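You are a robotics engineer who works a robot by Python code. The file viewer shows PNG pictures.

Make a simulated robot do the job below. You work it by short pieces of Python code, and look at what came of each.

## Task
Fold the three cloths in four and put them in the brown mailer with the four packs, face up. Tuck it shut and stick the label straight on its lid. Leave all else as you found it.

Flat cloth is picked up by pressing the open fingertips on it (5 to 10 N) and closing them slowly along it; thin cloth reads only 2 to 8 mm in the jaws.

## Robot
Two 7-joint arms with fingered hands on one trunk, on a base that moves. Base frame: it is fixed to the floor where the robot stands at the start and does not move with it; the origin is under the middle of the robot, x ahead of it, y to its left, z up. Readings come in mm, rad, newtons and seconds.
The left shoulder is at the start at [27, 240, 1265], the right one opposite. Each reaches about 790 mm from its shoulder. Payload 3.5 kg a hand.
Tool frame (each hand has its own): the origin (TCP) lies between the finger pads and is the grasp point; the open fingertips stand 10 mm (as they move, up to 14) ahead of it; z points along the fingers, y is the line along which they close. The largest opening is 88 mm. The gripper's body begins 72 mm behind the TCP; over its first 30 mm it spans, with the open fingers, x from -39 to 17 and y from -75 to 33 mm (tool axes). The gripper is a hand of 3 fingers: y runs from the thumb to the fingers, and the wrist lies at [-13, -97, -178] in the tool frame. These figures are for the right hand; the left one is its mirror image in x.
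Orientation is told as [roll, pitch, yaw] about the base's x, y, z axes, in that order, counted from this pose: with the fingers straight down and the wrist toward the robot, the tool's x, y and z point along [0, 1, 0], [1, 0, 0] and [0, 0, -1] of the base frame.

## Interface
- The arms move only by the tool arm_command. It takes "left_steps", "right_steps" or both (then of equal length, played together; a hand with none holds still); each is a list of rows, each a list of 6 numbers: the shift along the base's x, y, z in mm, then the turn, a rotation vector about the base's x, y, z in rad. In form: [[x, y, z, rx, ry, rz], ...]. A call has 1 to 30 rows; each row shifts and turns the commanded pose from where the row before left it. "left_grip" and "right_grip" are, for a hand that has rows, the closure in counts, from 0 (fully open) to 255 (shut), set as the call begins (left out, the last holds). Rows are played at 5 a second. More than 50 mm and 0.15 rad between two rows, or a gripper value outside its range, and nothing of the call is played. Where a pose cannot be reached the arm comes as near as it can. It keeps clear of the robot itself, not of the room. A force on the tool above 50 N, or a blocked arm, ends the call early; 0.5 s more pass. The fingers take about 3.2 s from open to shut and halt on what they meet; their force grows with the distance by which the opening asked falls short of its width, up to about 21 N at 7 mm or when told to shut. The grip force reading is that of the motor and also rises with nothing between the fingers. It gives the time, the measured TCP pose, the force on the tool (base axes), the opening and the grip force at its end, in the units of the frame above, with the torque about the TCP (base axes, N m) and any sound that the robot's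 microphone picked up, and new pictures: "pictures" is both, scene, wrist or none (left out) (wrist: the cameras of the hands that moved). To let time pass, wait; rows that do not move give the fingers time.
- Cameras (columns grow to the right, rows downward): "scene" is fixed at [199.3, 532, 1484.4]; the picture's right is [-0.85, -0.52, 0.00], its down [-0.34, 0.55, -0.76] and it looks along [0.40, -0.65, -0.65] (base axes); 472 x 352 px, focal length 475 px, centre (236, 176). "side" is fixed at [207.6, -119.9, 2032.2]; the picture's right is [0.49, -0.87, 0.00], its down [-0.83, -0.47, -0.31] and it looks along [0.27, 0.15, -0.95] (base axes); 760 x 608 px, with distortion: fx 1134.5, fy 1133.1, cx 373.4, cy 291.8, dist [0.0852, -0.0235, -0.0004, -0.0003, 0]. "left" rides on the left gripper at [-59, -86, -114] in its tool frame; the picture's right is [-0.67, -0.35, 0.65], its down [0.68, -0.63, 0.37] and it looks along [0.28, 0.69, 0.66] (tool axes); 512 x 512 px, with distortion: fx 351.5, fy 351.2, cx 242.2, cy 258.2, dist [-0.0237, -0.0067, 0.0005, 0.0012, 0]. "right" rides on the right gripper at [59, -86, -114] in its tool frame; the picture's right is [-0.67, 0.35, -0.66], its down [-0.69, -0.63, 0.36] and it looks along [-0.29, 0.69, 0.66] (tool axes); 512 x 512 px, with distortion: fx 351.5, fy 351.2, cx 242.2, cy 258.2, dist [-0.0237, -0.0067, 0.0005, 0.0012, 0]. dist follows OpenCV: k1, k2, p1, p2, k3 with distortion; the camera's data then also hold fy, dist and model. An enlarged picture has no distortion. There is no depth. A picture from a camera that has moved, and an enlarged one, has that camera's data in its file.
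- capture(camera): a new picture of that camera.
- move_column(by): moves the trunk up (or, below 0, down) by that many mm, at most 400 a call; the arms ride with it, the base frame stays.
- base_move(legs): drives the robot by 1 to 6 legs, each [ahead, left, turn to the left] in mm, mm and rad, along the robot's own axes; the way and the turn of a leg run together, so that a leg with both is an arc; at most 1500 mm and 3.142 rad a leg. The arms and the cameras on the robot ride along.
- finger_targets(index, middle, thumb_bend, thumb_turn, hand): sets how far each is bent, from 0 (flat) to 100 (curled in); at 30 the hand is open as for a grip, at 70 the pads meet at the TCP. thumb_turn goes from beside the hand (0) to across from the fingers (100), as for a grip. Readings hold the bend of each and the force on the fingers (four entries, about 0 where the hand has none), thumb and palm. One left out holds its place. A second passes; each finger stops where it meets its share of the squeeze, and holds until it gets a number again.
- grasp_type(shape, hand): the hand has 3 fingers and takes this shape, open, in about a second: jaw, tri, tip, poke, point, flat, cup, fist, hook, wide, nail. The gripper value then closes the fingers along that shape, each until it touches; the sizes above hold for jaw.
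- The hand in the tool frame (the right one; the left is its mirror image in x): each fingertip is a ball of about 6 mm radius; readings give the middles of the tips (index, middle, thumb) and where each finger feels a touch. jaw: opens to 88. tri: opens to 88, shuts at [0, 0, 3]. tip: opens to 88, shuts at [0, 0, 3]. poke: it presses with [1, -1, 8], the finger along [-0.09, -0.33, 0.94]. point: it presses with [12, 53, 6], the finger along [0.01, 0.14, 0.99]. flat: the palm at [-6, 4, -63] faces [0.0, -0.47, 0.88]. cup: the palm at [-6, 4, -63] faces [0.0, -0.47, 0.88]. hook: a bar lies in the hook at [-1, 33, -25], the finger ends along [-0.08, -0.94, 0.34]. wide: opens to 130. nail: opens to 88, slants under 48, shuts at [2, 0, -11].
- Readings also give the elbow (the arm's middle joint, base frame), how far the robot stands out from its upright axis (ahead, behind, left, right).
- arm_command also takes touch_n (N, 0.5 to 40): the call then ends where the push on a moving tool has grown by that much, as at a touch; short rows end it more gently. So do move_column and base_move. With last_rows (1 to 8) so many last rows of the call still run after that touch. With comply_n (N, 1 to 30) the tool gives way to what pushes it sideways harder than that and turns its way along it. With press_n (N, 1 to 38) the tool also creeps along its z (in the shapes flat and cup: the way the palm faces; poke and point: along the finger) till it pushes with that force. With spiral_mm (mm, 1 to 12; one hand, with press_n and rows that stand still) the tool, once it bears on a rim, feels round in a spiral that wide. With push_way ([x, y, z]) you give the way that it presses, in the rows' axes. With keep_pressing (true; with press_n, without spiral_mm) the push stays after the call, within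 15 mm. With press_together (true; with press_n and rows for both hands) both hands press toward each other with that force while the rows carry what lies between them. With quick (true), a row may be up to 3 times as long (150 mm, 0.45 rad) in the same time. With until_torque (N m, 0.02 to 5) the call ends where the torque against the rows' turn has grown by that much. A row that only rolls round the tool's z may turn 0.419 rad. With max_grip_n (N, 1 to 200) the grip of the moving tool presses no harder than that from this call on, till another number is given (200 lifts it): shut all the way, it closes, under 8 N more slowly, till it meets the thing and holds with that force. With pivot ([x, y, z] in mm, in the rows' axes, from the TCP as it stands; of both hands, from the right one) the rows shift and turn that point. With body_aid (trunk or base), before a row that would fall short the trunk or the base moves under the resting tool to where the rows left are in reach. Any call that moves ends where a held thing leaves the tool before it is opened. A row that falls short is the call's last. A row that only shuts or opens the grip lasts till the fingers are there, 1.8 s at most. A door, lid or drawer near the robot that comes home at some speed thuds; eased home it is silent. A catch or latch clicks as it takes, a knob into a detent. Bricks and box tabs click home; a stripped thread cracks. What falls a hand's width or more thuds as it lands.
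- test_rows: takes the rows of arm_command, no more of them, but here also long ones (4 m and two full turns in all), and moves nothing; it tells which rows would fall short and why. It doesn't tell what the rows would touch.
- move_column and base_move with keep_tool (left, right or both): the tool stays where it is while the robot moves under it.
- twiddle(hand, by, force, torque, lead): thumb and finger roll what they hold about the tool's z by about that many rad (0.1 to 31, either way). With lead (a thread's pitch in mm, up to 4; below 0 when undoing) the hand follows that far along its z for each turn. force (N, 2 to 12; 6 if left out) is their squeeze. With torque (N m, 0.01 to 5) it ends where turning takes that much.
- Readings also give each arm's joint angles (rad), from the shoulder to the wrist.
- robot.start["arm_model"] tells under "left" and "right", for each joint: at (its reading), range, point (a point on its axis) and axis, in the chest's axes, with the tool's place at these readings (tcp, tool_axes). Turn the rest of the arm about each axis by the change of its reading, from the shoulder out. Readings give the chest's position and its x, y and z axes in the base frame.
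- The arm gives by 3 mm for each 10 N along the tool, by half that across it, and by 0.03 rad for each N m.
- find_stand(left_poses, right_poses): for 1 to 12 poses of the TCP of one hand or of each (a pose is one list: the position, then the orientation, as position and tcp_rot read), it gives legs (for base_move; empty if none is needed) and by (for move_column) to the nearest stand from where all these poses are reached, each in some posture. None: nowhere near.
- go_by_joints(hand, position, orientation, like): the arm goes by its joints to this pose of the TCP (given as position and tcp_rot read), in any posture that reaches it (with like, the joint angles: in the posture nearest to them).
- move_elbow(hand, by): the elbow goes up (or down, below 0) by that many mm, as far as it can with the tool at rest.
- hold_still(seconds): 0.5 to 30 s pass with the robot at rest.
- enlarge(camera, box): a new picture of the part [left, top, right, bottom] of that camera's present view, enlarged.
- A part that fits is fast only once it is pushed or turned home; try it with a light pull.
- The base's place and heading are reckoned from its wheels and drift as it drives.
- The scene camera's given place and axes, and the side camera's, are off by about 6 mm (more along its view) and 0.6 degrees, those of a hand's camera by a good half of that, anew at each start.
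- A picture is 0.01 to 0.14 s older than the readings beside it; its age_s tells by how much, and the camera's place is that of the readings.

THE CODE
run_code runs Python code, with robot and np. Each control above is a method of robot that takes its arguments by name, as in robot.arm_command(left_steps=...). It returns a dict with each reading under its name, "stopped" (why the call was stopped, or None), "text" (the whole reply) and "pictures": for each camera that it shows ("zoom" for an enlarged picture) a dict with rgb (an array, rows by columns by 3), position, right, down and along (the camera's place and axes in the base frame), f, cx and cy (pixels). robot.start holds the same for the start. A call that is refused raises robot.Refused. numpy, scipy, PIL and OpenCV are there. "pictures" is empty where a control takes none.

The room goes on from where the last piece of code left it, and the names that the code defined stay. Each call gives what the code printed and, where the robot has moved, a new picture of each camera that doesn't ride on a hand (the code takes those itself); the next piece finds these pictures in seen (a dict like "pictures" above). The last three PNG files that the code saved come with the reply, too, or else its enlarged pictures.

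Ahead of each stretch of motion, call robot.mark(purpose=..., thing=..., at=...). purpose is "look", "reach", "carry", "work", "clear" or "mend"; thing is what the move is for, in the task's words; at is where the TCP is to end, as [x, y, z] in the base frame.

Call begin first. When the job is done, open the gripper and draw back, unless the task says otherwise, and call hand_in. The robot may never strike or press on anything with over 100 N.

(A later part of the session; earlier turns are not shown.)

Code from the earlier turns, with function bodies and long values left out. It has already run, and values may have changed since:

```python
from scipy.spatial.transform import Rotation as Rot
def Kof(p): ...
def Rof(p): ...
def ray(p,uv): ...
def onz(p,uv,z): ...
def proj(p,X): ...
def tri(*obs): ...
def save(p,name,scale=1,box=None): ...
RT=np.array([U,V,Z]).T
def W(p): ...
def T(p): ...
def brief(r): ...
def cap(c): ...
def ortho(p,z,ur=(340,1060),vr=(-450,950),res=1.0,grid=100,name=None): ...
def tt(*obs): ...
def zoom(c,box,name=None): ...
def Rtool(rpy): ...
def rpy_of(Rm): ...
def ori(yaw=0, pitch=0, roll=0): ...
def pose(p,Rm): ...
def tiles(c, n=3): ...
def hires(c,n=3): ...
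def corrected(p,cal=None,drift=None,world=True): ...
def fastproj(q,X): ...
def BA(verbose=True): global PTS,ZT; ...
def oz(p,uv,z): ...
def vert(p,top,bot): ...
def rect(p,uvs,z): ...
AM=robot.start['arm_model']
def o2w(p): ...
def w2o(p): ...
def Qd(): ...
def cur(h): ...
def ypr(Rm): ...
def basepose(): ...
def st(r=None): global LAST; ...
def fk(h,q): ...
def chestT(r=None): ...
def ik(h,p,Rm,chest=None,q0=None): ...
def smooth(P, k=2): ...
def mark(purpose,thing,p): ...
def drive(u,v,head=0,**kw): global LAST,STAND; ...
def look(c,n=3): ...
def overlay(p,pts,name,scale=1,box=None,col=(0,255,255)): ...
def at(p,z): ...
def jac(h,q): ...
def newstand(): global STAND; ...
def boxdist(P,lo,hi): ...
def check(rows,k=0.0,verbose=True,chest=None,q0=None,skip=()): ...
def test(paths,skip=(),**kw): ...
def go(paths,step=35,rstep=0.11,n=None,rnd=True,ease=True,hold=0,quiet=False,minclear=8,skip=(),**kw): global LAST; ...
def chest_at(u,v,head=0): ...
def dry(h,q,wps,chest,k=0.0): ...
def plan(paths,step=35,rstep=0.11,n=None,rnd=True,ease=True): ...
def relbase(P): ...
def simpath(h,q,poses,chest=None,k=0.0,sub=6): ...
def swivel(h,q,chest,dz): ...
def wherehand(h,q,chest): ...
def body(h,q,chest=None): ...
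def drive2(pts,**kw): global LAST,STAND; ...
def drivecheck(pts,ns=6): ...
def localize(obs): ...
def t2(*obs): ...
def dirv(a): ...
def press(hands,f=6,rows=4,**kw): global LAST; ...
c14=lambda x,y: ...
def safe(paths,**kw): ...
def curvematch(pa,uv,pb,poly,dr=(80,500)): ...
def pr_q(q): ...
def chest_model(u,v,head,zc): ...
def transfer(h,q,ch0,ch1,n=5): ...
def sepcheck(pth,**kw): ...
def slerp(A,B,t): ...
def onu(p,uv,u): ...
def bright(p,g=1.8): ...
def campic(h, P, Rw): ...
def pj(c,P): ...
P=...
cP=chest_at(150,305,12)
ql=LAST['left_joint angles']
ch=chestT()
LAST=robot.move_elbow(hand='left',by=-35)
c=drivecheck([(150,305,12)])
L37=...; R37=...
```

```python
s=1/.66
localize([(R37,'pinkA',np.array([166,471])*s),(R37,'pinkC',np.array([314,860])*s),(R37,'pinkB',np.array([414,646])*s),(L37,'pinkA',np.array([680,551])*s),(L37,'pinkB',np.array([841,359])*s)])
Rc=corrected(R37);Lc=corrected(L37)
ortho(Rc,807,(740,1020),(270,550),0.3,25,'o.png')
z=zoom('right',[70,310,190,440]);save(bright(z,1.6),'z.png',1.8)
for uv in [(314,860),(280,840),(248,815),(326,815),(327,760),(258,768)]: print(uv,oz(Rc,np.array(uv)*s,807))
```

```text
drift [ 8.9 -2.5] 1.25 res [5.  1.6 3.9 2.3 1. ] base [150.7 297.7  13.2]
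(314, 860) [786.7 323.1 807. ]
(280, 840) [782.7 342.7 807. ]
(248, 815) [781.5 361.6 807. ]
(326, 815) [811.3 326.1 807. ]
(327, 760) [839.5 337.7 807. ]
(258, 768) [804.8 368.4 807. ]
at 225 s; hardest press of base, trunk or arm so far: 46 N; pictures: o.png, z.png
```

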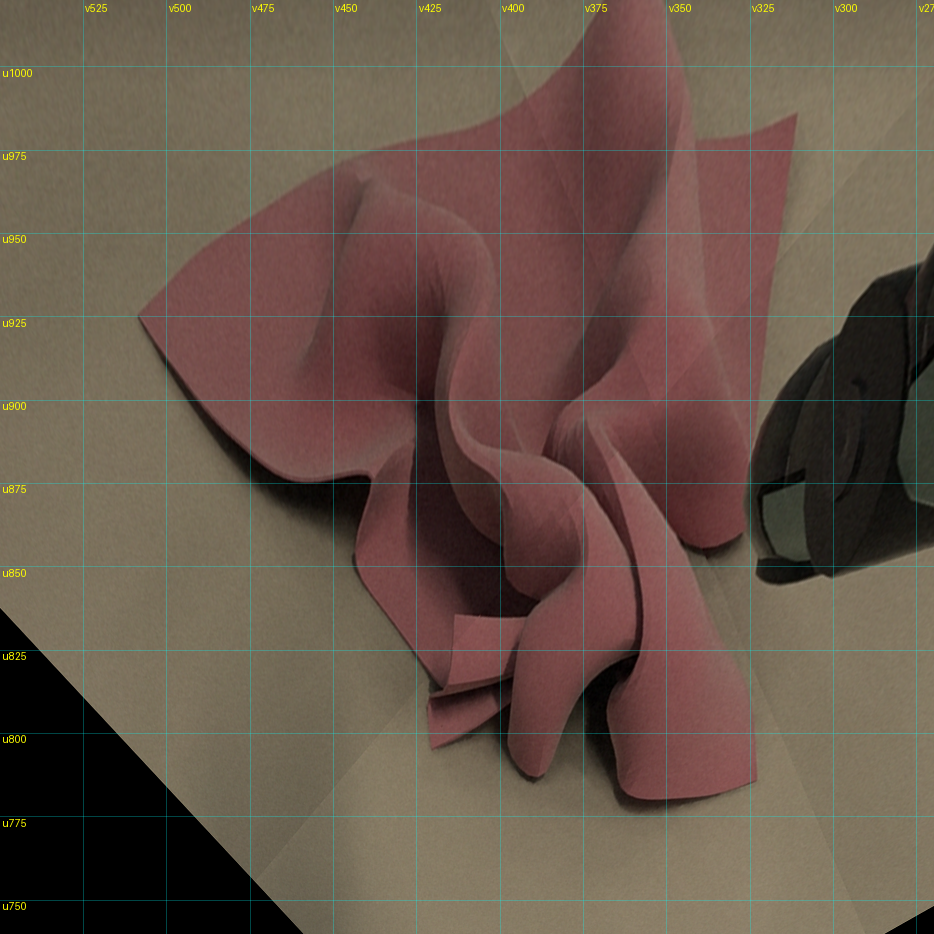

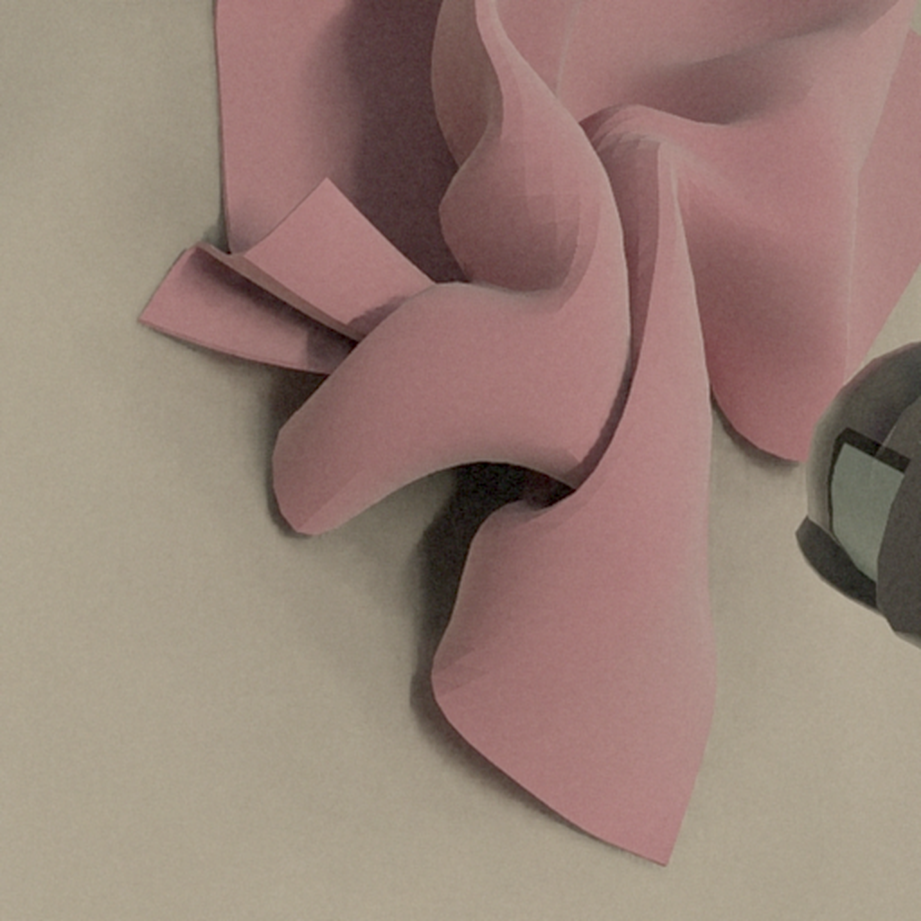

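```python
P={'right':[((760,355,930),ori(8,12)),((800,339,860),ori(8,2)),((808,338,835),ori(8,0))]}
test(P)
go(P,right_grip=165)
R38=look('right',3);save(R38,'r.png',.66)
Rc=corrected(R38);ortho(Rc,807,(740,900),(270,430),0.2,25,'o.png')
```

```text
8 rows: every row is in reach
  chk right {'lid': (41, 'upper'), 'wingL': (8, 'upper')} elbow end [ 541.4   83.1 1033.7] err 0.0 limits {}
t 227.5 stopped None base [150.7 297.7  13.2] chest [ 159.9  303.4 1162.1] bow 7.3 out [700.0, 260.0, 340.0, 380.0] trunk [-239.0, 216.0]
  left [629.  600.4 984.8] ypr [ -9.4  28.  -10.1] F [-1.4  0.4  0. ] w 38.0 gf 0.0 ff [0.0, 0.1, 0.0, 0.0, 0.0, 0.0] elb [266.9 629.8 893. ] q [0.49, 0.21, 0.19, 2.08, 1.16, -1.63, 0.35]
  right [807.9 337.5 835.4] ypr [7.9 0.2 0. ] F [-0.6 -2.1 -0.3] w 32.3 gf 0.1 ff [0.0, 0.0, 0.0, 0.0, 0.0, 0.0] elb [ 538.1   80.2 1031. ] q [1.11, 0.48, -0.9, 1.19, 0.9, -1.38, 1.38]
  >> right joints allow a turn about the tool's z of: [1.047, -1.396] | hardest press of base, trunk or arm so far: 46 N | stops so far: 2
at 227 s; hardest press of base, trunk or arm so far: 46 N; pictures: scene, side, r.png, o.png
```

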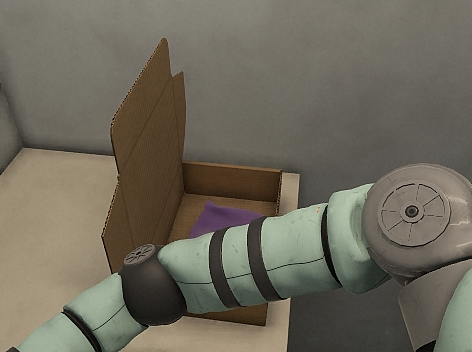

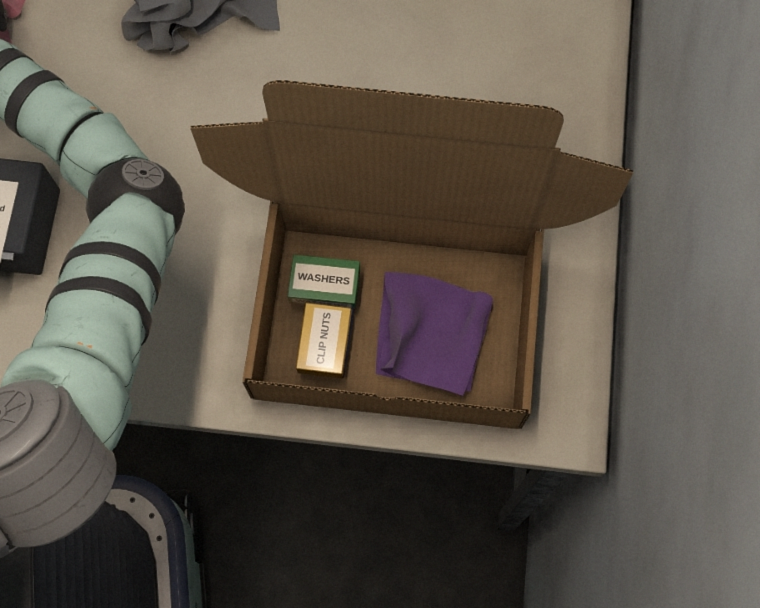

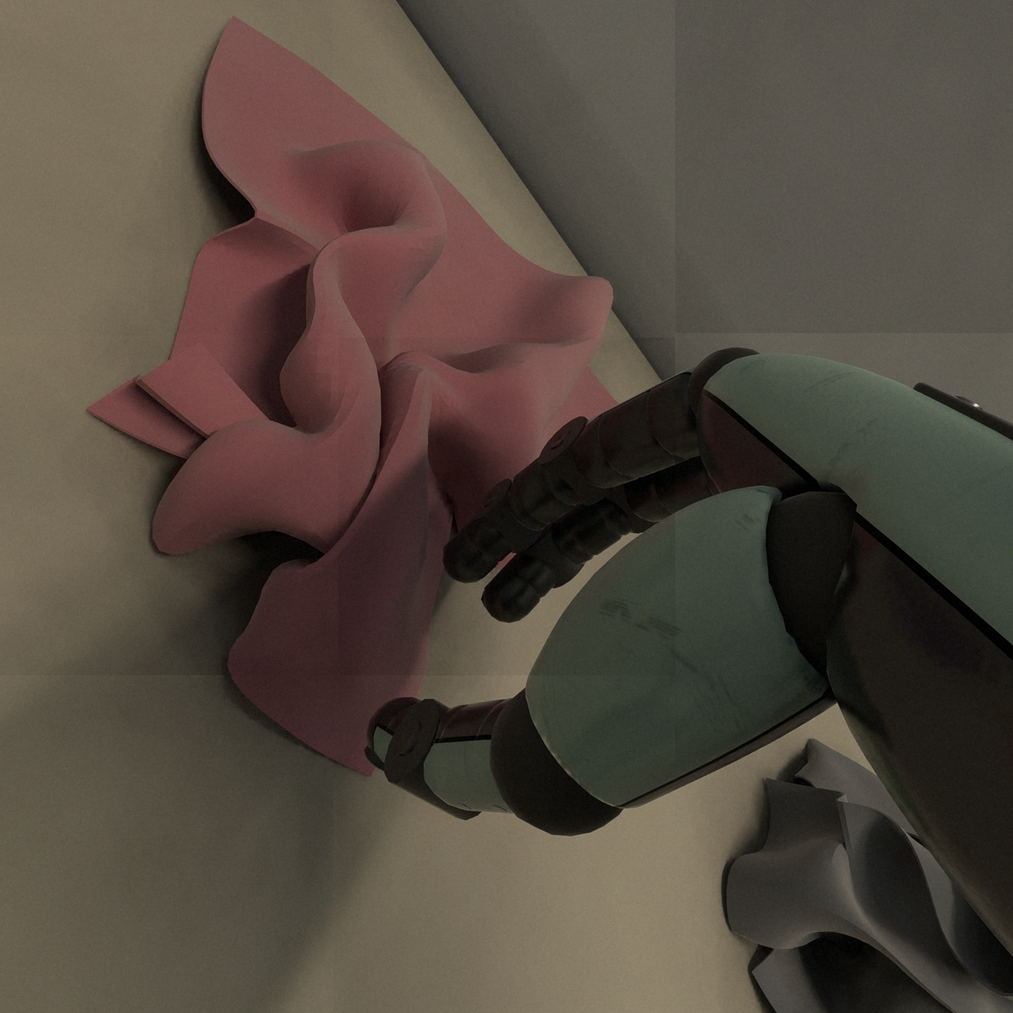

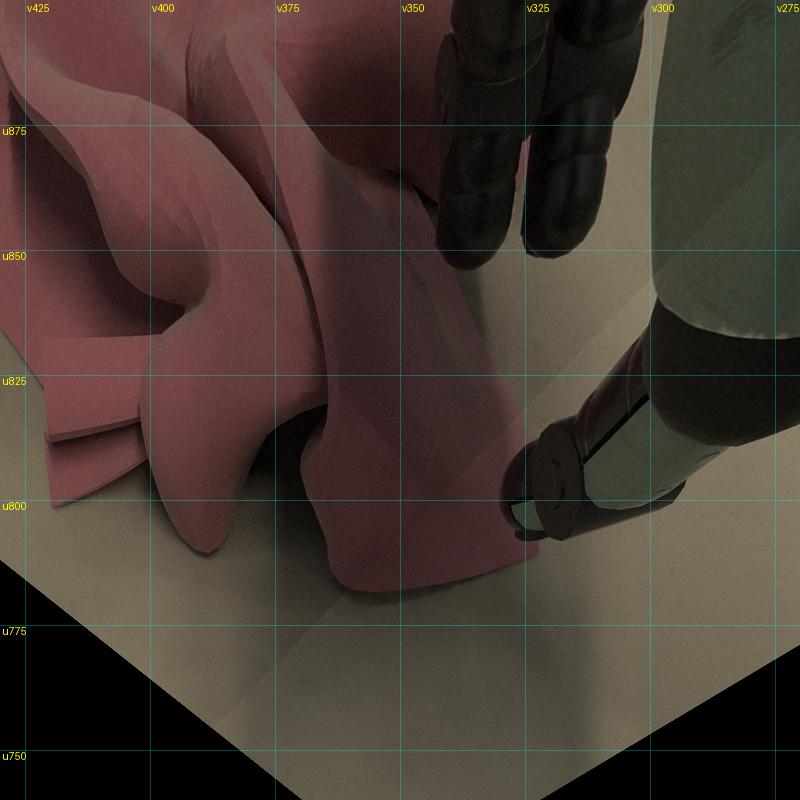

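```python
def pinch(h,f=6.5):
    for i in range(4):
        press_q([h],f,5 if i==0 else 3)
        if LAST[h+'_force'][2]>f-2.5: break
    print('z',cur(h)[0],'F',LAST[h+'_force'])
    press([h],f,9,**{h+'_grip':255})
def press_q(hands,f,rows,**kw):
    global LAST
    LAST=robot.arm_command(**{h+'_steps':[[0]*6]*rows for h in hands},press_n=f,**kw)
print([k for k in LAST if 'right' in k])
```

```text
['right_position', 'right_tcp_rot', 'right_ft_force', 'right_moment', 'right_grip_width', 'right_gripper_force', 'right_shape', 'right_bend', 'right_finger forces', 'right_fingertips', 'right_joint angles', 'right_elbow', "right joints allow a turn about the tool's z of"]
at 227 s; hardest press of base, trunk or arm so far: 46 N; pictures: none, as the robot has not moved
```

```python
def pinch(h,f=6.5):
    for i in range(4):
        press_q([h],f,5 if i==0 else 3)
        if LAST[h+'_ft_force'][2]>f-2.5: break
    print('z',cur(h)[0],'F',LAST[h+'_ft_force'],i)
    press([h],f,8,**{h+'_grip':255})
go({'right':[((812,338,815),ori(8,0))]},n=2,quiet=True,minclear=4)
pinch('right')
R39=look('right',1);save(bright(R39,1.4),'r.png',1.8)
qr=LAST['right_joint angles'];ch=chestT()
for dz in(0,-30,-50):
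    q=swivel('right',qr,ch,dz) if dz else qr
    dry('right',q,[((805,345,880),ori(8,12)),((760,380,1000),ori(8,30)),((720,400,1125),ori(8,45))],ch)
```

```text
z [811.6 338.5 810.6] F [3.0, -0.8, 5.4] 0
t 233.1 stopped None base [150.7 297.7  13.2] chest [ 158.5  303.5 1162.1] bow 7.2 out [690.0, 260.0, 350.0, 370.0] trunk [-239.0, 216.0]
  left [628.3 600.6 985.2] ypr [ -9.4  28.  -10.1] F [-1.7  0.4  0.2] w 38.0 gf 0.1 ff [0.0, 0.0, 0.1, 0.0, 0.0, 0.1] elb [267.8 629.4 893. ] q [0.49, 0.21, 0.19, 2.08, 1.16, -1.63, 0.35]
  right [812.  338.9 810.6] ypr [ 8.1 -0.   0.1] F [ 2.2 -1.   6.2] w 0.0 gf 21.0 ff [0.0, 0.0, 0.0, 0.0, 0.0, 0.1] elb [ 534.2   91.6 1024. ] q [1.1, 0.44, -0.92, 1.09, 0.86, -1.29, 1.33]
  >> right joints allow a turn about the tool's z of: [0.873, -1.222] | hardest press of base, trunk or arm so far: 46 N | stops so far: 2
  right {'lid': (47, 'upper'), 'wingL': (14, 'upper')} elbows [[536.0, 63.0, 1027.0], [539.0, 70.0, 1032.0], [550.0, 103.0, 1057.0]] err 0.3 lim {}
  right {'wingL': (42, 'upper')} elbows [[514.0, 81.0, 990.0], [512.0, 93.0, 988.0], [525.0, 128.0, 1013.0]] err 0.3 lim {}
  right {'disp': (58, 'fore')} elbows [[492.0, 105.0, 964.0], [484.0, 121.0, 958.0], [498.0, 156.0, 983.0]] err 0.3 lim {}
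at 233 s; hardest press of base, trunk or arm so far: 46 N; pictures: scene, side, r.png
```

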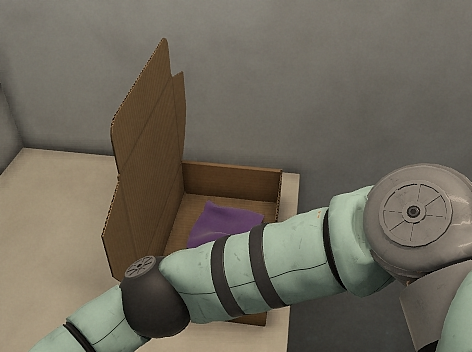

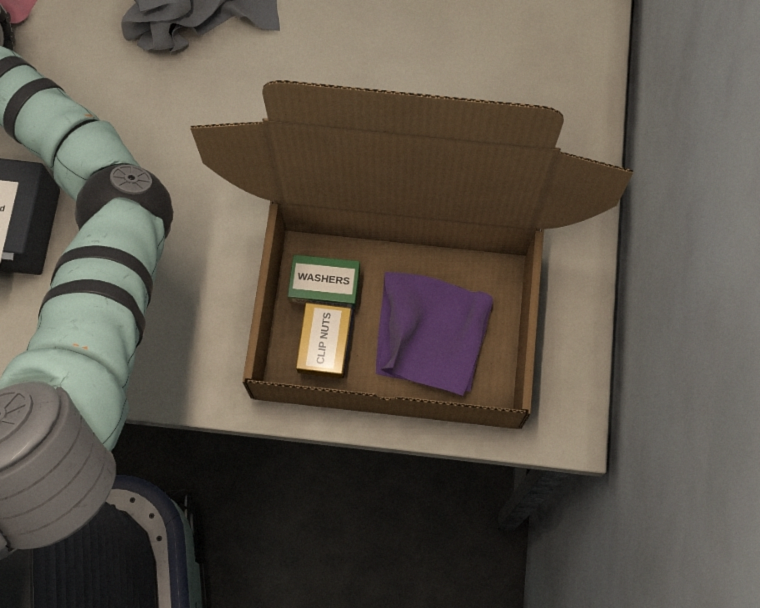

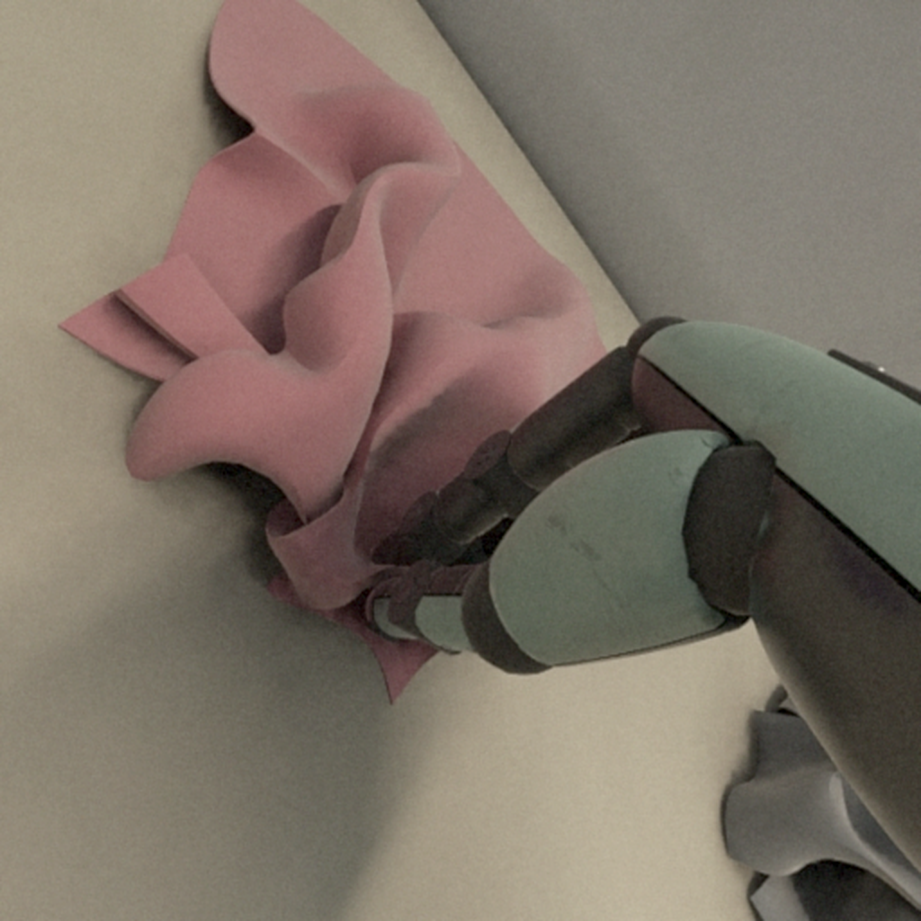

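```python
ql=LAST['left_joint angles']
for P_,R_ in [((610,570,960),ori(-35,30,-20)),((620,570,950),ori(-25,25,-40)),((630,570,940),ori(-15,15,-55)),((600,560,950),ori(-35,40,-30))]:
    q=dry('left',ql,[(P_,R_)],ch);print(np.round(q,2))
    c=campic('left',P_,R_);print(T(c['position']),[pj(c,X).tolist() for X in [(720,400,1100),(720,400,920),(720,460,920),(660,400,920),(780,400,920),(720,400,810)]])
```

```text
left {'wallL': (-4, 'fore')} elbows [[274.0, 665.0, 910.0]] err 0.0 lim {}
[ 0.5  0.3  0.2  1.8  1.8 -1.7  0. ]
[ 494.7  637.9 1026.5] [[225, 45], [324, 228], [288, 265], [380, 217], [282, 237], [372, 317]]
  left {'wallL': (-22, 'fore')} elbows [[290.0, 663.0, 917.0]] err 0.0 lim {}
[ 0.6  0.3  0.2  1.6  2.  -1.8  0.2]
[ 520.1  652.6 1024.3] [[292, 18], [325, 235], [282, 259], [386, 240], [278, 231], [339, 335]]
  left {'wallL': (-28, 'fore')} elbows [[298.0, 655.0, 918.0]] err 0.0 lim {}
[ 0.6  0.3  0.2  1.4  2.  -1.8  0.4]
[ 542.5  658.4 1022.9] [[391, -5], [343, 234], [296, 245], [405, 258], [296, 215], [323, 334]]
  left {'wallL': (-19, 'fore')} elbows [[263.0, 654.0, 900.0]] err 0.0 lim {}
[ 0.5  0.3  0.2  1.6  2.1 -1.7 -0.2]
[489.4 651.2 992.3] [[228, 101], [303, 276], [263, 303], [356, 265], [263, 284], [345, 374]]
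at 233 s; hardest press of base, trunk or arm so far: 46 N; pictures: none, as the robot has not moved
```

```python
for dz in(-45,-60):
    q=swivel('right',qr,ch,dz)
    q=dry('right',q,[((808,340,880),ori(8,12)),((770,335,1000),ori(8,30)),((735,335,1128),ori(8,45))],ch);print(np.round(q,2))
for P_,R_ in [((620,500,960),ori(-35,30,-20)),((630,505,950),ori(-25,25,-40)),((640,500,940),ori(-15,15,-55)),((700,440,920),ori(0,10,-70))]:
    q=dry('left',ql,[(P_,R_)],ch);print(np.round(q,2))
    c=campic('left',P_,R_);print(T(c['position']),[pj(c,X).tolist() for X in [(735,335,1100),(735,335,920),(735,395,920),(675,335,920),(795,335,920),(735,335,810)]])
```

```text
right {'wingL': (54, 'upper')} elbows [[498.0, 95.0, 970.0], [490.0, 77.0, 960.0], [508.0, 95.0, 983.0]] err 0.3 lim {}
[ 0.9  0.3 -0.4  2.1  0.3 -1.9  1.3]
  right {'disp': (51, 'fore')} elbows [[477.0, 122.0, 951.0], [464.0, 110.0, 937.0], [483.0, 130.0, 958.0]] err 0.3 lim {}
[ 0.9  0.2 -0.3  2.1  0.2 -1.8  1.1]
  left {'wallL': (51, 'fore')} elbows [[284.0, 626.0, 900.0]] err 0.0 lim {}
[ 0.5  0.2  0.1  1.8  1.6 -1.6  0.1]
[ 504.7  567.9 1026.5] [[218, 50], [317, 232], [281, 269], [372, 221], [277, 240], [365, 320]]
  left {'wallL': (39, 'fore')} elbows [[297.0, 624.0, 907.0]] err 0.0 lim {}
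[ 0.6  0.2  0.1  1.6  1.8 -1.7  0.2]
[ 530.1  587.6 1024.3] [[287, 21], [320, 235], [278, 258], [380, 240], [275, 231], [335, 333]]
  left {'wallL': (37, 'fore')} elbows [[304.0, 612.0, 907.0]] err 0.0 lim {}
[ 0.6  0.1  0.2  1.5  1.8 -1.7  0.4]
[ 552.5  588.4 1022.9] [[381, -5], [336, 233], [288, 244], [396, 257], [289, 214], [316, 333]]
  left {'wallL': (56, 'fore')} elbows [[320.0, 545.0, 909.0]] err 0.1 lim {}
[ 0.7 -0.1  0.2  1.4  1.5 -1.4  0.4]
[603.7 528.5 992.3] [[545, -20], [375, 290], [305, 283], [455, 353], [322, 247], [307, 409]]
at 233 s; hardest press of base, trunk or arm so far: 46 N; pictures: none, as the robot has not moved
```

```python
mark('work','pink cloth',(735,335,1128))
LAST=robot.move_elbow(hand='right',by=-50)
P={'right':[((808,340,880),ori(8,12)),((770,335,1000),ori(8,30)),((735,335,1128),ori(8,45))],'left':[((625,495,965),ori(-30,28,-15))]}
test(P)
go(P,step=30,minclear=25,hold=2)
L40=look('left',1);R40=look('right',1);save(bright(L40,1.3),'l.png',2);save(bright(R40,1.3),'r.png',2)
```

```text
11 rows: every row is in reach
  chk right {'disp': (57, 'fore')} elbow end [498.  109.1 971.2] err 0.3 limits {}
  chk left {'wallL': (51, 'fore')} elbow end [282.5 612.4 895.4] err 0.2 limits {}
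t 237.8 stopped None base [150.7 297.7  13.2] chest [ 159.6  303.5 1161.9] bow 7.3 out [590.0, 260.0, 350.0, 330.0] trunk [-239.0, 216.0]
  left [626.7 493.6 965.1] ypr [-30.2  28.2 -14.8] F [-0.2  0.1  0.2] w 38.0 gf 0.0 ff [0.1, 0.1, 0.1, 0.0, 0.0, 0.1] elb [279.1 628.  898.9] q [0.53, 0.22, -0.0, 1.94, 1.43, -1.57, 0.19]
  right [ 734.7  334.7 1123.5] ypr [ 7.9 44.9 -0.1] F [ 3.   1.  -1.7] w 0.0 gf 20.9 ff [0.1, 0.0, 0.0, 0.1, 0.0, 0.1] elb [492.2 113.2 966. ] q [0.89, 0.24, -0.38, 2.08, 0.24, -1.84, 1.2]
  >> left joints allow a turn about the tool's z of: [4.363, -1.222] | right joints allow a turn about the tool's z of: [0.873, -5.585] | hardest press of base, trunk or arm so far: 46 N | stops so far: 2
at 238 s; hardest press of base, trunk or arm so far: 46 N; pictures: scene, side, l.png, r.png
```

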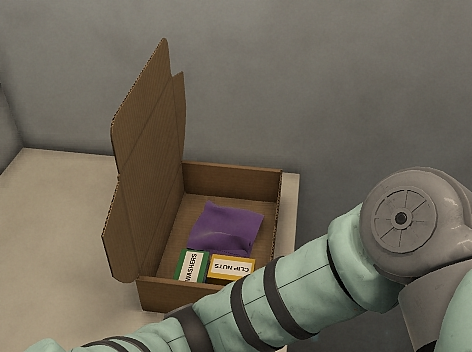

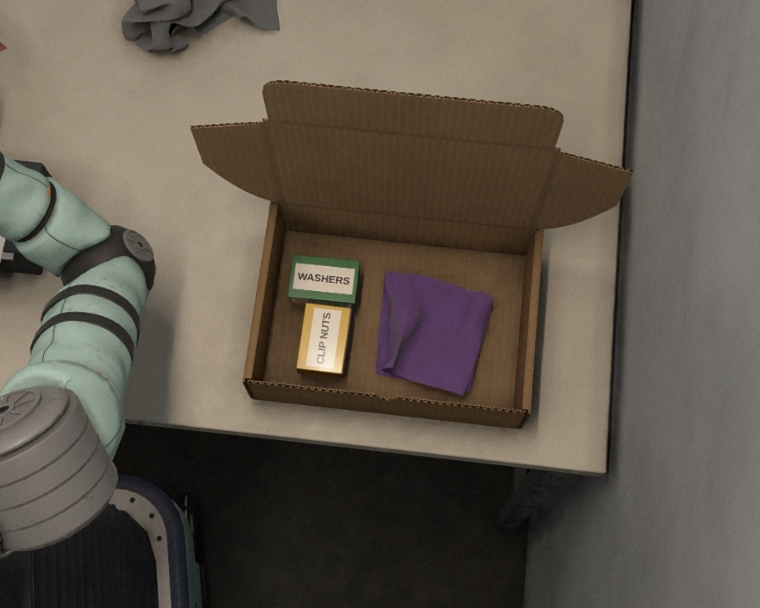

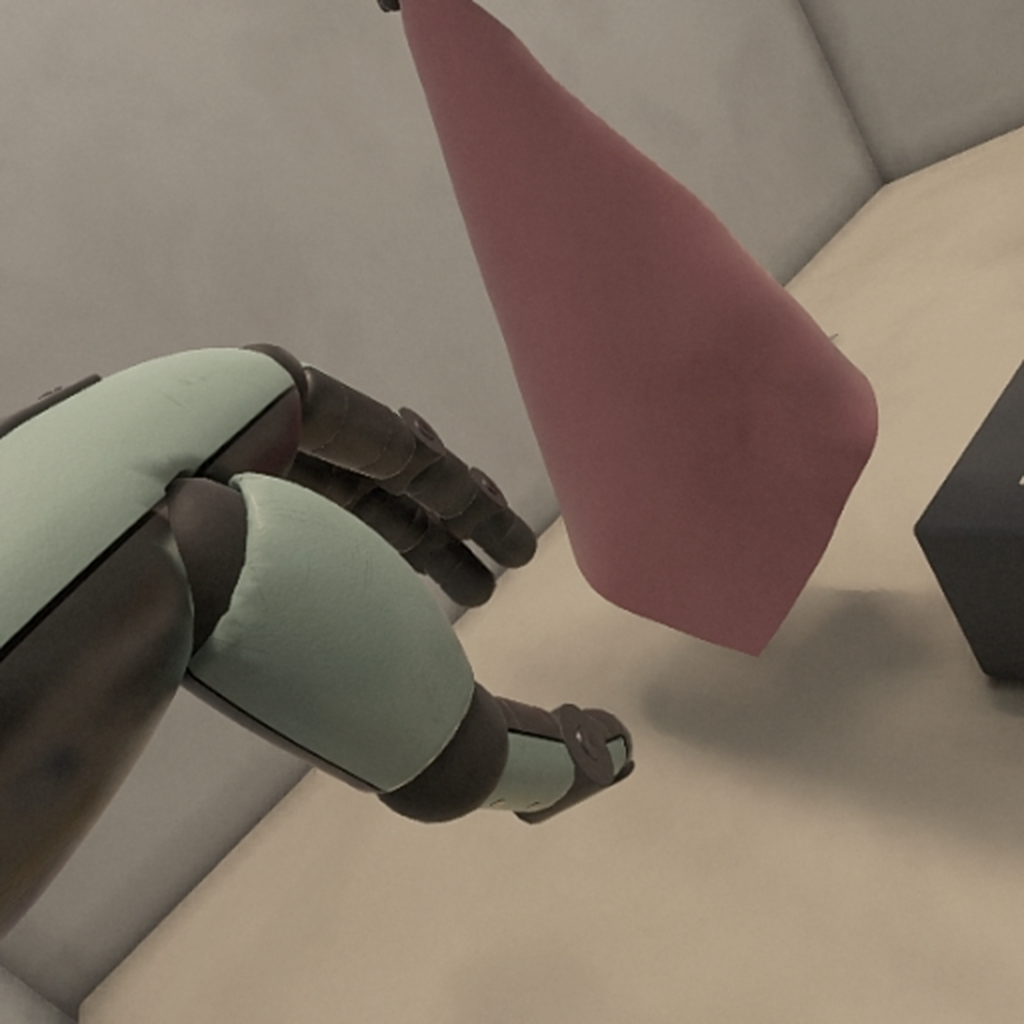

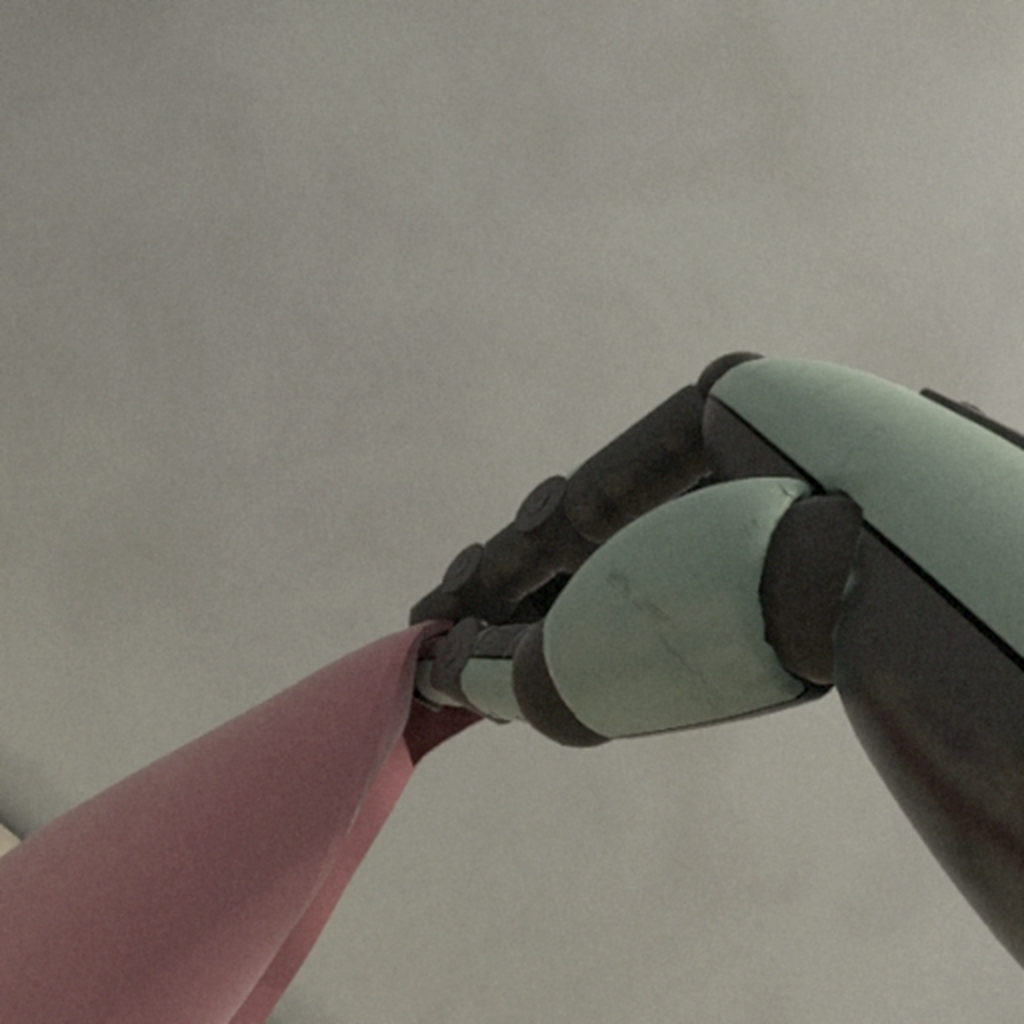

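```python
qr=LAST['right_joint angles'];ql=LAST['left_joint angles'];ch=chestT()
for P_,R_ in [((715,345,1150),ori(-35,-10)),((700,340,1150),ori(-45,-20)),((700,330,1140),ori(-30,-30)),((700,340,1150),ori(-60,0))]:
    q=dry('right',qr,[(P_,R_)],ch);print(np.round(q,2))
    test({'right':[(P_,R_)]})
for yaw in (50,70,90,110):
    q=dry('left',ql,[((600,420,960),ori(yaw/2-10,20,-45)),((640,350,950),ori(yaw,0,-70))],ch);print(yaw,np.round(q,2))
```

```text
right {'disp': (59, 'upper')} elbows [[475.0, 311.0, 1144.0]] err 17.6 lim {2: np.float64(0.08), 6: np.float64(0.03)}
[ 1.7 -0.3  0.7  1.2  0.2 -2.8  1.9]
12 rows: every row is in reach
  chk right {'disp': (58, 'upper')} elbow end [ 462.6  320.6 1136.6] err 1.9 limits {2: np.float64(0.02), 6: np.float64(0.0)}
  right {'disp': (56, 'upper')} elbows [[475.0, 313.0, 1195.0]] err 37.0 lim {2: np.float64(0.1), 6: np.float64(0.09)}
[ 1.9 -0.3  1.1  1.  -0.1 -2.8  1.9]
14 rows: every row is in reach
  chk right {'disp': (56, 'upper')} elbow end [ 459.6  327.  1177.7] err 16.9 limits {2: np.float64(0.02), 6: np.float64(0.0)}
  right {'disp': (57, 'upper')} elbows [[466.0, 322.0, 1191.0]] err 17.5 lim {2: np.float64(0.05), 6: np.float64(0.0)}
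[ 1.9 -0.3  1.3  1.2 -0.  -2.9  1.7]
15 rows: every row is in reach
  chk right {'disp': (58, 'upper')} elbow end [ 462.2  324.9 1189.1] err 14.2 limits {2: np.float64(0.03), 6: np.float64(0.0)}
  right {'disp': (55, 'upper')} elbows [[460.0, 325.0, 1152.0]] err 24.0 lim {2: np.float64(0.01), 6: np.float64(0.01)}
[ 1.7 -0.4  0.7  1.1 -0.1 -2.9  2.2]
14 rows: every row is in reach
  chk right {'disp': (53, 'upper')} elbow end [ 462.4  323.3 1153.8] err 26.5 limits {2: np.float64(0.02), 6: np.float64(0.0)}
  left {} elbows [[208.0, 477.0, 870.0], [187.0, 429.0, 883.0]] err 0.1 lim {2: np.float64(0.03)}
50 [ 0.1 -0.4 -0.5  1.9 -0.3 -0.9  1.7]
  left {} elbows [[189.0, 435.0, 880.0], [204.0, 426.0, 887.0]] err 0.3 lim {2: np.float64(0.02)}
70 [ 0.2 -0.4 -0.7  1.8 -0.8 -1.2  2.4]
  left {} elbows [[177.0, 439.0, 877.0], [257.0, 425.0, 904.0]] err 1.8 lim {2: np.float64(0.0), 7: np.float64(0.0)}
90 [ 0.4 -0.4 -0.7  1.6 -0.8 -1.8  3. ]
  left {} elbows [[173.0, 435.0, 878.0], [246.0, 436.0, 895.0]] err 135.1 lim {2: np.float64(0.03), 7: np.float64(0.11)}
110 [ 0.4 -0.4 -0.6  1.8 -0.8 -1.9  2.9]
at 242 s; hardest press of base, trunk or arm so far: 46 N; pictures: scene, side
```

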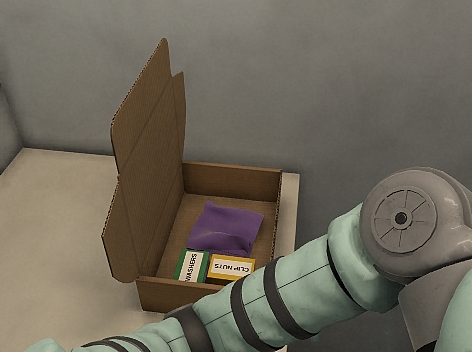

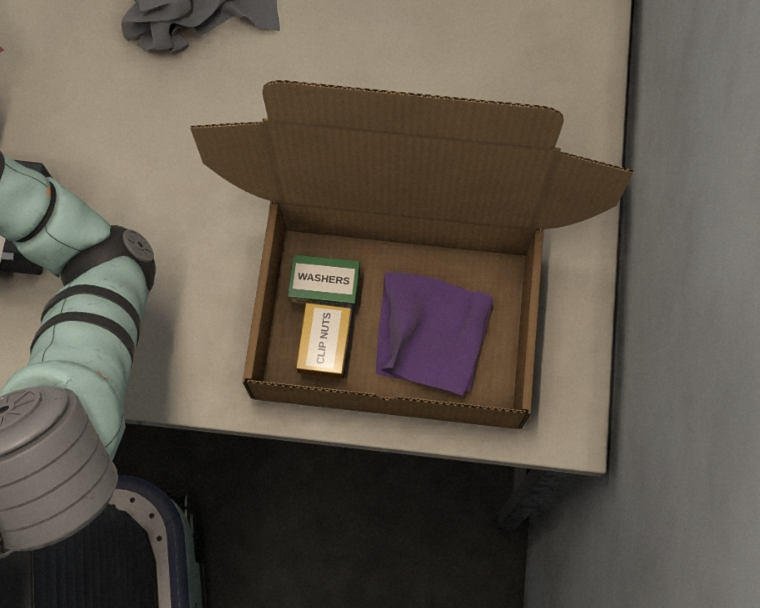

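```python
def family(h,P,Rw,chest=None,n=60,seed=0,show=8,mm=0.12):
    c,C=chest or chestT();rg=np.array(AM[h]['range']);pt=C.T@(np.array(P,float)-c);Rt=Rot.from_matrix(C.T@RT.T@Rw);rs=np.random.RandomState(seed);S=[]
    for k in range(n):
        q=rg.mean(1)+(rg[:,1]-rg[:,0])*rs.uniform(-.35,.35,7)
        for it in range(60):
            a,B,J=jac(h,q);e=np.r_[(pt-a)/1000,(Rt*Rot.from_matrix(B).inv()).as_rotvec()]
            if np.linalg.norm(e[:3])<5e-4 and np.linalg.norm(e[3:])<3e-3: break
            dq=J.T@np.linalg.solve(J@J.T+1e-3*np.eye(6),e);dq*=min(1,.4/np.abs(dq).max());q=np.clip(q+dq,rg[:,0]+mm,rg[:,1]-mm)
        else: continue
        S.append((C@fk(h,q)[2][3]+c,q))
    S.sort(key=lambda x:(x[1][5]>0,x[0][2]));out=[]
    for e,q in S:
        if all(np.abs(q-q2).max()>.35 for _,q2 in out): out.append((e,q))
    for e,q in out[:show]: print('   elb',np.round(e),'q',np.round(q,2).tolist())
    return out
for P_,R_ in [((715,345,1150),ori(-35,-10)),((700,330,1140),ori(-20,-30)),((700,330,1140),ori(0,-40))]:
    print(P_,ypr(R_));family('right',P_,R_)
```

```text
(715, 345, 1150) [-35. -10.   0.]
   elb [ 563.  113. 1256.] q [1.85, 0.64, -1.09, 1.3, 2.37, -2.66, 2.88]
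   elb [ 458.  174. 1409.] q [2.58, 0.49, -2.43, 1.29, 2.74, -1.44, 2.01]
   elb [ 558.  110. 1275.] q [1.92, 0.67, -1.22, 1.3, -2.74, 2.48, -2.31]
   elb [ 545.  108. 1309.] q [2.06, 0.7, -1.46, 1.3, -2.38, 2.22, -2.11]
   elb [ 494.  137. 1384.] q [2.42, 0.63, -2.09, 1.3, -1.64, 1.68, -1.91]
(700, 330, 1140) [-20. -30.   0.]
   elb [ 570.   86. 1231.] q [1.74, 0.7, -0.94, 1.24, 2.49, -2.56, 2.5]
   elb [ 548.   76. 1303.] q [2.02, 0.8, -1.48, 1.24, 2.53, -2.03, 2.12]
   elb [ 569.   84. 1236.] q [1.75, 0.71, -0.97, 1.24, -2.65, 2.51, -2.67]
   elb [ 558.   75. 1278.] q [1.91, 0.78, -1.28, 1.24, -2.2, 2.2, -2.45]
   elb [ 531.   84. 1337.] q [2.18, 0.8, -1.77, 1.25, -1.67, 1.83, -2.33]
   elb [ 481.  140. 1398.] q [2.5, 0.6, -2.45, 1.23, -0.93, 1.45, -2.46]
(700, 330, 1140) [  0. -40.  -0.]
   elb [ 570.  117. 1224.] q [1.73, 0.59, -0.85, 0.98, 2.65, -2.74, 2.19]
   elb [ 474.  309. 1229.] q [2.04, -0.26, 1.6, 0.99, -0.25, -2.74, 1.11]
   elb [ 465.  311. 1254.] q [2.16, -0.25, 1.86, 0.99, -0.67, -2.47, 0.88]
   elb [ 562.  105. 1263.] q [1.88, 0.68, -1.22, 0.99, 2.65, -2.35, 1.86]
   elb [ 458.  306. 1284.] q [2.28, -0.19, 2.16, 0.99, -1.06, -2.24, 0.74]
   elb [ 474.  309. 1229.] q [2.04, -0.26, 1.6, 0.99, 0.51, 2.74, 1.87]
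   elb [ 461.  309. 1271.] q [2.23, -0.22, 2.02, 0.99, 0.51, 2.33, 2.2]
at 242 s; hardest press of base, trunk or arm so far: 46 N; pictures: none, as the robot has not moved
```

```python
sd=corrected(look('side',1));print('tip',[oz(sd,(4,47),z) for z in (900,930)])
for P_,R_ in [((665,400,1130),ori(100,0,-45)),((665,400,1130),ori(120,0,-45)),((665,400,1130),ori(110,-20,-45)),((665,400,1130),ori(130,-20,-45))]:
    q=dry('right',qr,[(P_,R_)],ch);print(np.round(q,2))
for P_,R_ in [((610,570,1000),ori(-25,10,0)),((620,560,1000),ori(-35,10,-10))]:
    q=dry('left',ql,[(P_,R_)],ch);print(np.round(q,2))
    c=campic('left',P_,R_);print(T(c['position']),[pj(c,X).tolist() for X in [(665,400,1100),(665,400,920),(715,450,920),(735,360,920),(665,400,810)]])
    q=dry('left',q,[((740,480,940),ori(-40,0,-20)),((712,448,915),ori(-40,0,-20))],ch);print(np.round(q,2))
```

```text
tip [array([764.1, 297.7, 900. ]), array([747.6, 284.8, 930. ])]
  right {'lid': (17, 'upper'), 'wingL': (-3, 'upper')} elbows [[564.0, 44.0, 1108.0]] err 0.1 lim {}
[ 1.3  0.7 -0.6  2.   1.4 -1.6  0. ]
  right {'lid': (-10, 'upper'), 'wingL': (10, 'upper')} elbows [[560.0, -0.0, 1150.0]] err 0.2 lim {}
[ 1.4  0.9 -0.7  1.9  1.8 -1.2 -0.6]
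  right {'lid': (25, 'upper'), 'wingL': (-2, 'upper')} elbows [[572.0, 73.0, 1139.0]] err 0.3 lim {}
[ 1.4  0.6 -0.7  1.9  1.7 -1.9 -0.2]
  right {'lid': (-9, 'upper'), 'wingL': (9, 'upper')} elbows [[569.0, 29.0, 1177.0]] err 0.0 lim {}
[ 1.5  0.8 -0.8  1.8  1.9 -1.5 -0.7]
  left {'wallL': (11, 'upper')} elbows [[310.0, 705.0, 955.0]] err 0.0 lim {}
[ 0.7  0.5 -0.1  2.   1.5 -2.   0.7]
[ 496.2  565.1 1097.7] [[244, -128], [421, 128], [338, 184], [370, 99], [476, 211]]
  left {'wallL': (26, 'upper')} elbows [[431.0, 608.0, 1045.0], [409.0, 603.0, 1004.0]] err 0.2 lim {}
[ 1.1  0.2 -0.2  1.1  1.5 -1.8  0.2]
  left {'wallL': (5, 'upper')} elbows [[324.0, 711.0, 971.0]] err 0.0 lim {}
[ 0.8  0.5 -0.1  1.8  1.7 -1.9  0.5]
[ 517.8  592.5 1105. ] [[248, -61], [378, 182], [302, 230], [326, 158], [419, 262]]
  left {'wallL': (22, 'upper')} elbows [[431.0, 611.0, 1046.0], [409.0, 607.0, 1006.0]] err 0.3 lim {}
[ 1.1  0.2 -0.2  1.1  1.5 -1.8  0.2]
at 242 s; hardest press of base, trunk or arm so far: 46 N; pictures: none, as the robot has not moved
```

```python
G=(95,275,14);cG=chest_at(*G)
q=dry('right',qr,[((725,400,1135),ori(25,40,-8))],ch);wherehand('right',q,cG);wherehand('left',ql,cG)
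q=dry('right',q,[((610,435,1135),ori(105,0,-45))],cG);print(np.round(q,2))
qR=dry('right',q,[((640,440,1080),ori(95,0,-60)),((710,440,1045),ori(90,0,-60)),((670,440,965),ori(90,0,-45)),((560,440,950),ori(90,0,-30)),((500,440,888),ori(90,0,-20)),((560,440,865),ori(90,-10,-5)),((595,440,820),ori(90,-20,0))],cG);print(np.round(qR,2))
qR=dry('right',qR,[((580,470,890),ori(90,0)),((560,535,810),ori(90,0)),((560,530,950),ori(90,0))],cG);print(np.round(qR,2))
q=dry('left',ql,[((560,560,980),ori(-30,15,-5))],cG);print(np.round(q,2))
q=dry('left',q,[((680,520,950),ori(-40,0,-20)),((655,485,920),ori(-40,0,-20))],cG);print(np.round(q,2))
qL=dry('left',q,[((660,600,990),ori(-10,10,-10)),((710,640,1045),ori(0,10,0)),((670,640,965),ori(0,5)),((560,640,950),ori(0,0)),((500,640,895),ori(0,-10)),((560,640,870),ori(0,-15)),((595,640,822),ori(0,-20))],cG);print(np.round(qL,2))
```

```text
right {} elbows [[512.0, 143.0, 995.0]] err 0.3 lim {}
    right tcp [ 667.9  385.2 1135. ] ypr [25.8 40.  -8. ] elbow [458.2 125.7 994.9]
    left tcp [566.6 476.5 967.5] ypr [-29.4  28.3 -14.8] elbow [220.8 607.4 898.4]
  right {'wingL': (46, 'upper')} elbows [[515.0, 73.0, 1109.0]] err 0.1 lim {}
[ 1.4  0.5 -0.6  1.8  1.4 -1.6 -0.1]
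  right {'wingL': (48, 'upper')} elbows [[496.0, 75.0, 1049.0], [494.0, 82.0, 1047.0], [478.0, 79.0, 1015.0], [463.0, 82.0, 992.0], [433.0, 76.0, 955.0], [462.0, 112.0, 995.0], [462.0, 162.0, 1018.0]] err 0.3 lim {}
[ 1.2  0.1 -0.8  1.   1.4 -1.6  0. ]
  right {'disp': (59, 'fore')} elbows [[463.0, 125.0, 1002.0], [431.0, 188.0, 993.0], [467.0, 180.0, 1042.0]] err 0.0 lim {}
[ 1.2  0.1 -0.7  1.2  1.5 -1.6  0.2]
  left {'wallL': (40, 'upper')} elbows [[235.0, 676.0, 940.0]] err 0.0 lim {}
[ 0.6  0.5  0.   1.9  1.5 -1.8  0.4]
  left {'wallL': (44, 'upper')} elbows [[371.0, 615.0, 1061.0], [348.0, 610.0, 1015.0]] err 0.2 lim {}
[ 1.1  0.3 -0.2  1.   1.6 -1.8  0.1]
  left {'wallL': (5, 'upper')} elbows [[299.0, 673.0, 993.0], [341.0, 668.0, 1050.0], [304.0, 675.0, 1000.0], [235.0, 703.0, 961.0], [193.0, 711.0, 943.0], [249.0, 688.0, 958.0], [283.0, 665.0, 969.0]] err 0.3 lim {}
[ 0.8  0.5 -0.3  1.3  1.2 -1.9  0.7]
at 242 s; hardest press of base, trunk or arm so far: 46 N; pictures: none, as the robot has not moved
```

```python
for P_,R_ in [((720,565,985),ori(-42,10,-20)),((700,565,975),ori(-45,20,-25))]:
    q=dry('left',ql,[(P_,R_)],ch);print(np.round(q,2));wherehand('left',q,cG)
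    p,Rm,_=fk('left',q);PP=cG[1]@p+cG[0]
    c=campic('left',PP,RT@cG[1]@Rm);print(T(c['position']),[pj(c,X).tolist() for X in [(610,435,1100),(610,435,920),(655,485,920),(690,420,920),(610,435,810)]])
```

```text
left {'wallL': (18, 'fore')} elbows [[406.0, 668.0, 1038.0]] err 0.2 lim {}
[ 1.1  0.4 -0.   1.   1.8 -1.9  0.1]
    left tcp [660.4 550.1 985. ] ypr [-41.2  10.  -20. ] elbow [ 345.3  648.9 1037.8]
[ 576.1  610.1 1093.6] [[405, -157], [461, 239], [364, 296], [344, 224], [472, 338]]
  left {'wallL': (-8, 'fore')} elbows [[387.0, 675.0, 1012.0]] err 0.1 lim {}
[ 1.   0.4  0.   1.1  2.  -1.9 -0.1]
    left tcp [640.5 549.8 975. ] ypr [-44.2  20.  -25. ] elbow [ 326.3  655.3 1012.4]
[ 554.5  634.1 1064.5] [[332, -74], [418, 258], [328, 309], [314, 253], [445, 370]]
at 242 s; hardest press of base, trunk or arm so far: 46 N; pictures: none, as the robot has not moved
```

```python
go({'right':[((725,405,1138),ori(28,38,-10))]},quiet=True,minclear=30)
c=drivecheck([G])
if c>35: drive2([G])
P={'right':[((610,435,1138),ori(105,0,-45))],'left':[((585,540,975),ori(-35,22,-17)),((660,555,985),ori(-42,12,-20))]}
test(P)
L41=look('left',1);save(bright(L41,1.3),'l.png',2)
```

```text
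drive {}
t 244.7 stopped None base [ 97.4 279.1  14.4] chest [ 101.8  280.8 1161.5] bow 7.3 out [600.0, 260.0, 350.0, 310.0] trunk [-238.0, 217.0]
  left [566.7 478.5 965.7] ypr [-29.3  28.1 -15. ] F [-1.1  0.2 -0.2] w 38.0 gf 0.0 ff [0.0, 0.1, 0.0, 0.0, 0.1, 0.0] elb [219.2 608.4 899. ] q [0.53, 0.22, -0.0, 1.94, 1.43, -1.57, 0.2]
  right [ 665.6  391.1 1138.6] ypr [ 29.1  38.1 -10.1] F [ 2.2 -0.5 -0.2] w 0.0 gf 21.3 ff [0.0, 0.1, 0.0, 0.0, 0.0, 0.0] elb [ 465.8  125.1 1008. ] q [1.07, 0.22, -0.42, 1.94, 0.5, -1.87, 1.08]
  >> hardest press of base, trunk or arm so far: 46 N | stops so far: 2
14 rows: every row is in reach
  chk right {'wingL': (49, 'upper')} elbow end [ 512.4   76.8 1106.7] err 0.1 limits {}
  chk left {'wallL': (25, 'fore')} elbow end [ 342.4  650.6 1038.5] err 0.2 limits {}
at 245 s; hardest press of base, trunk or arm so far: 46 N; pictures: scene, side, l.png
```

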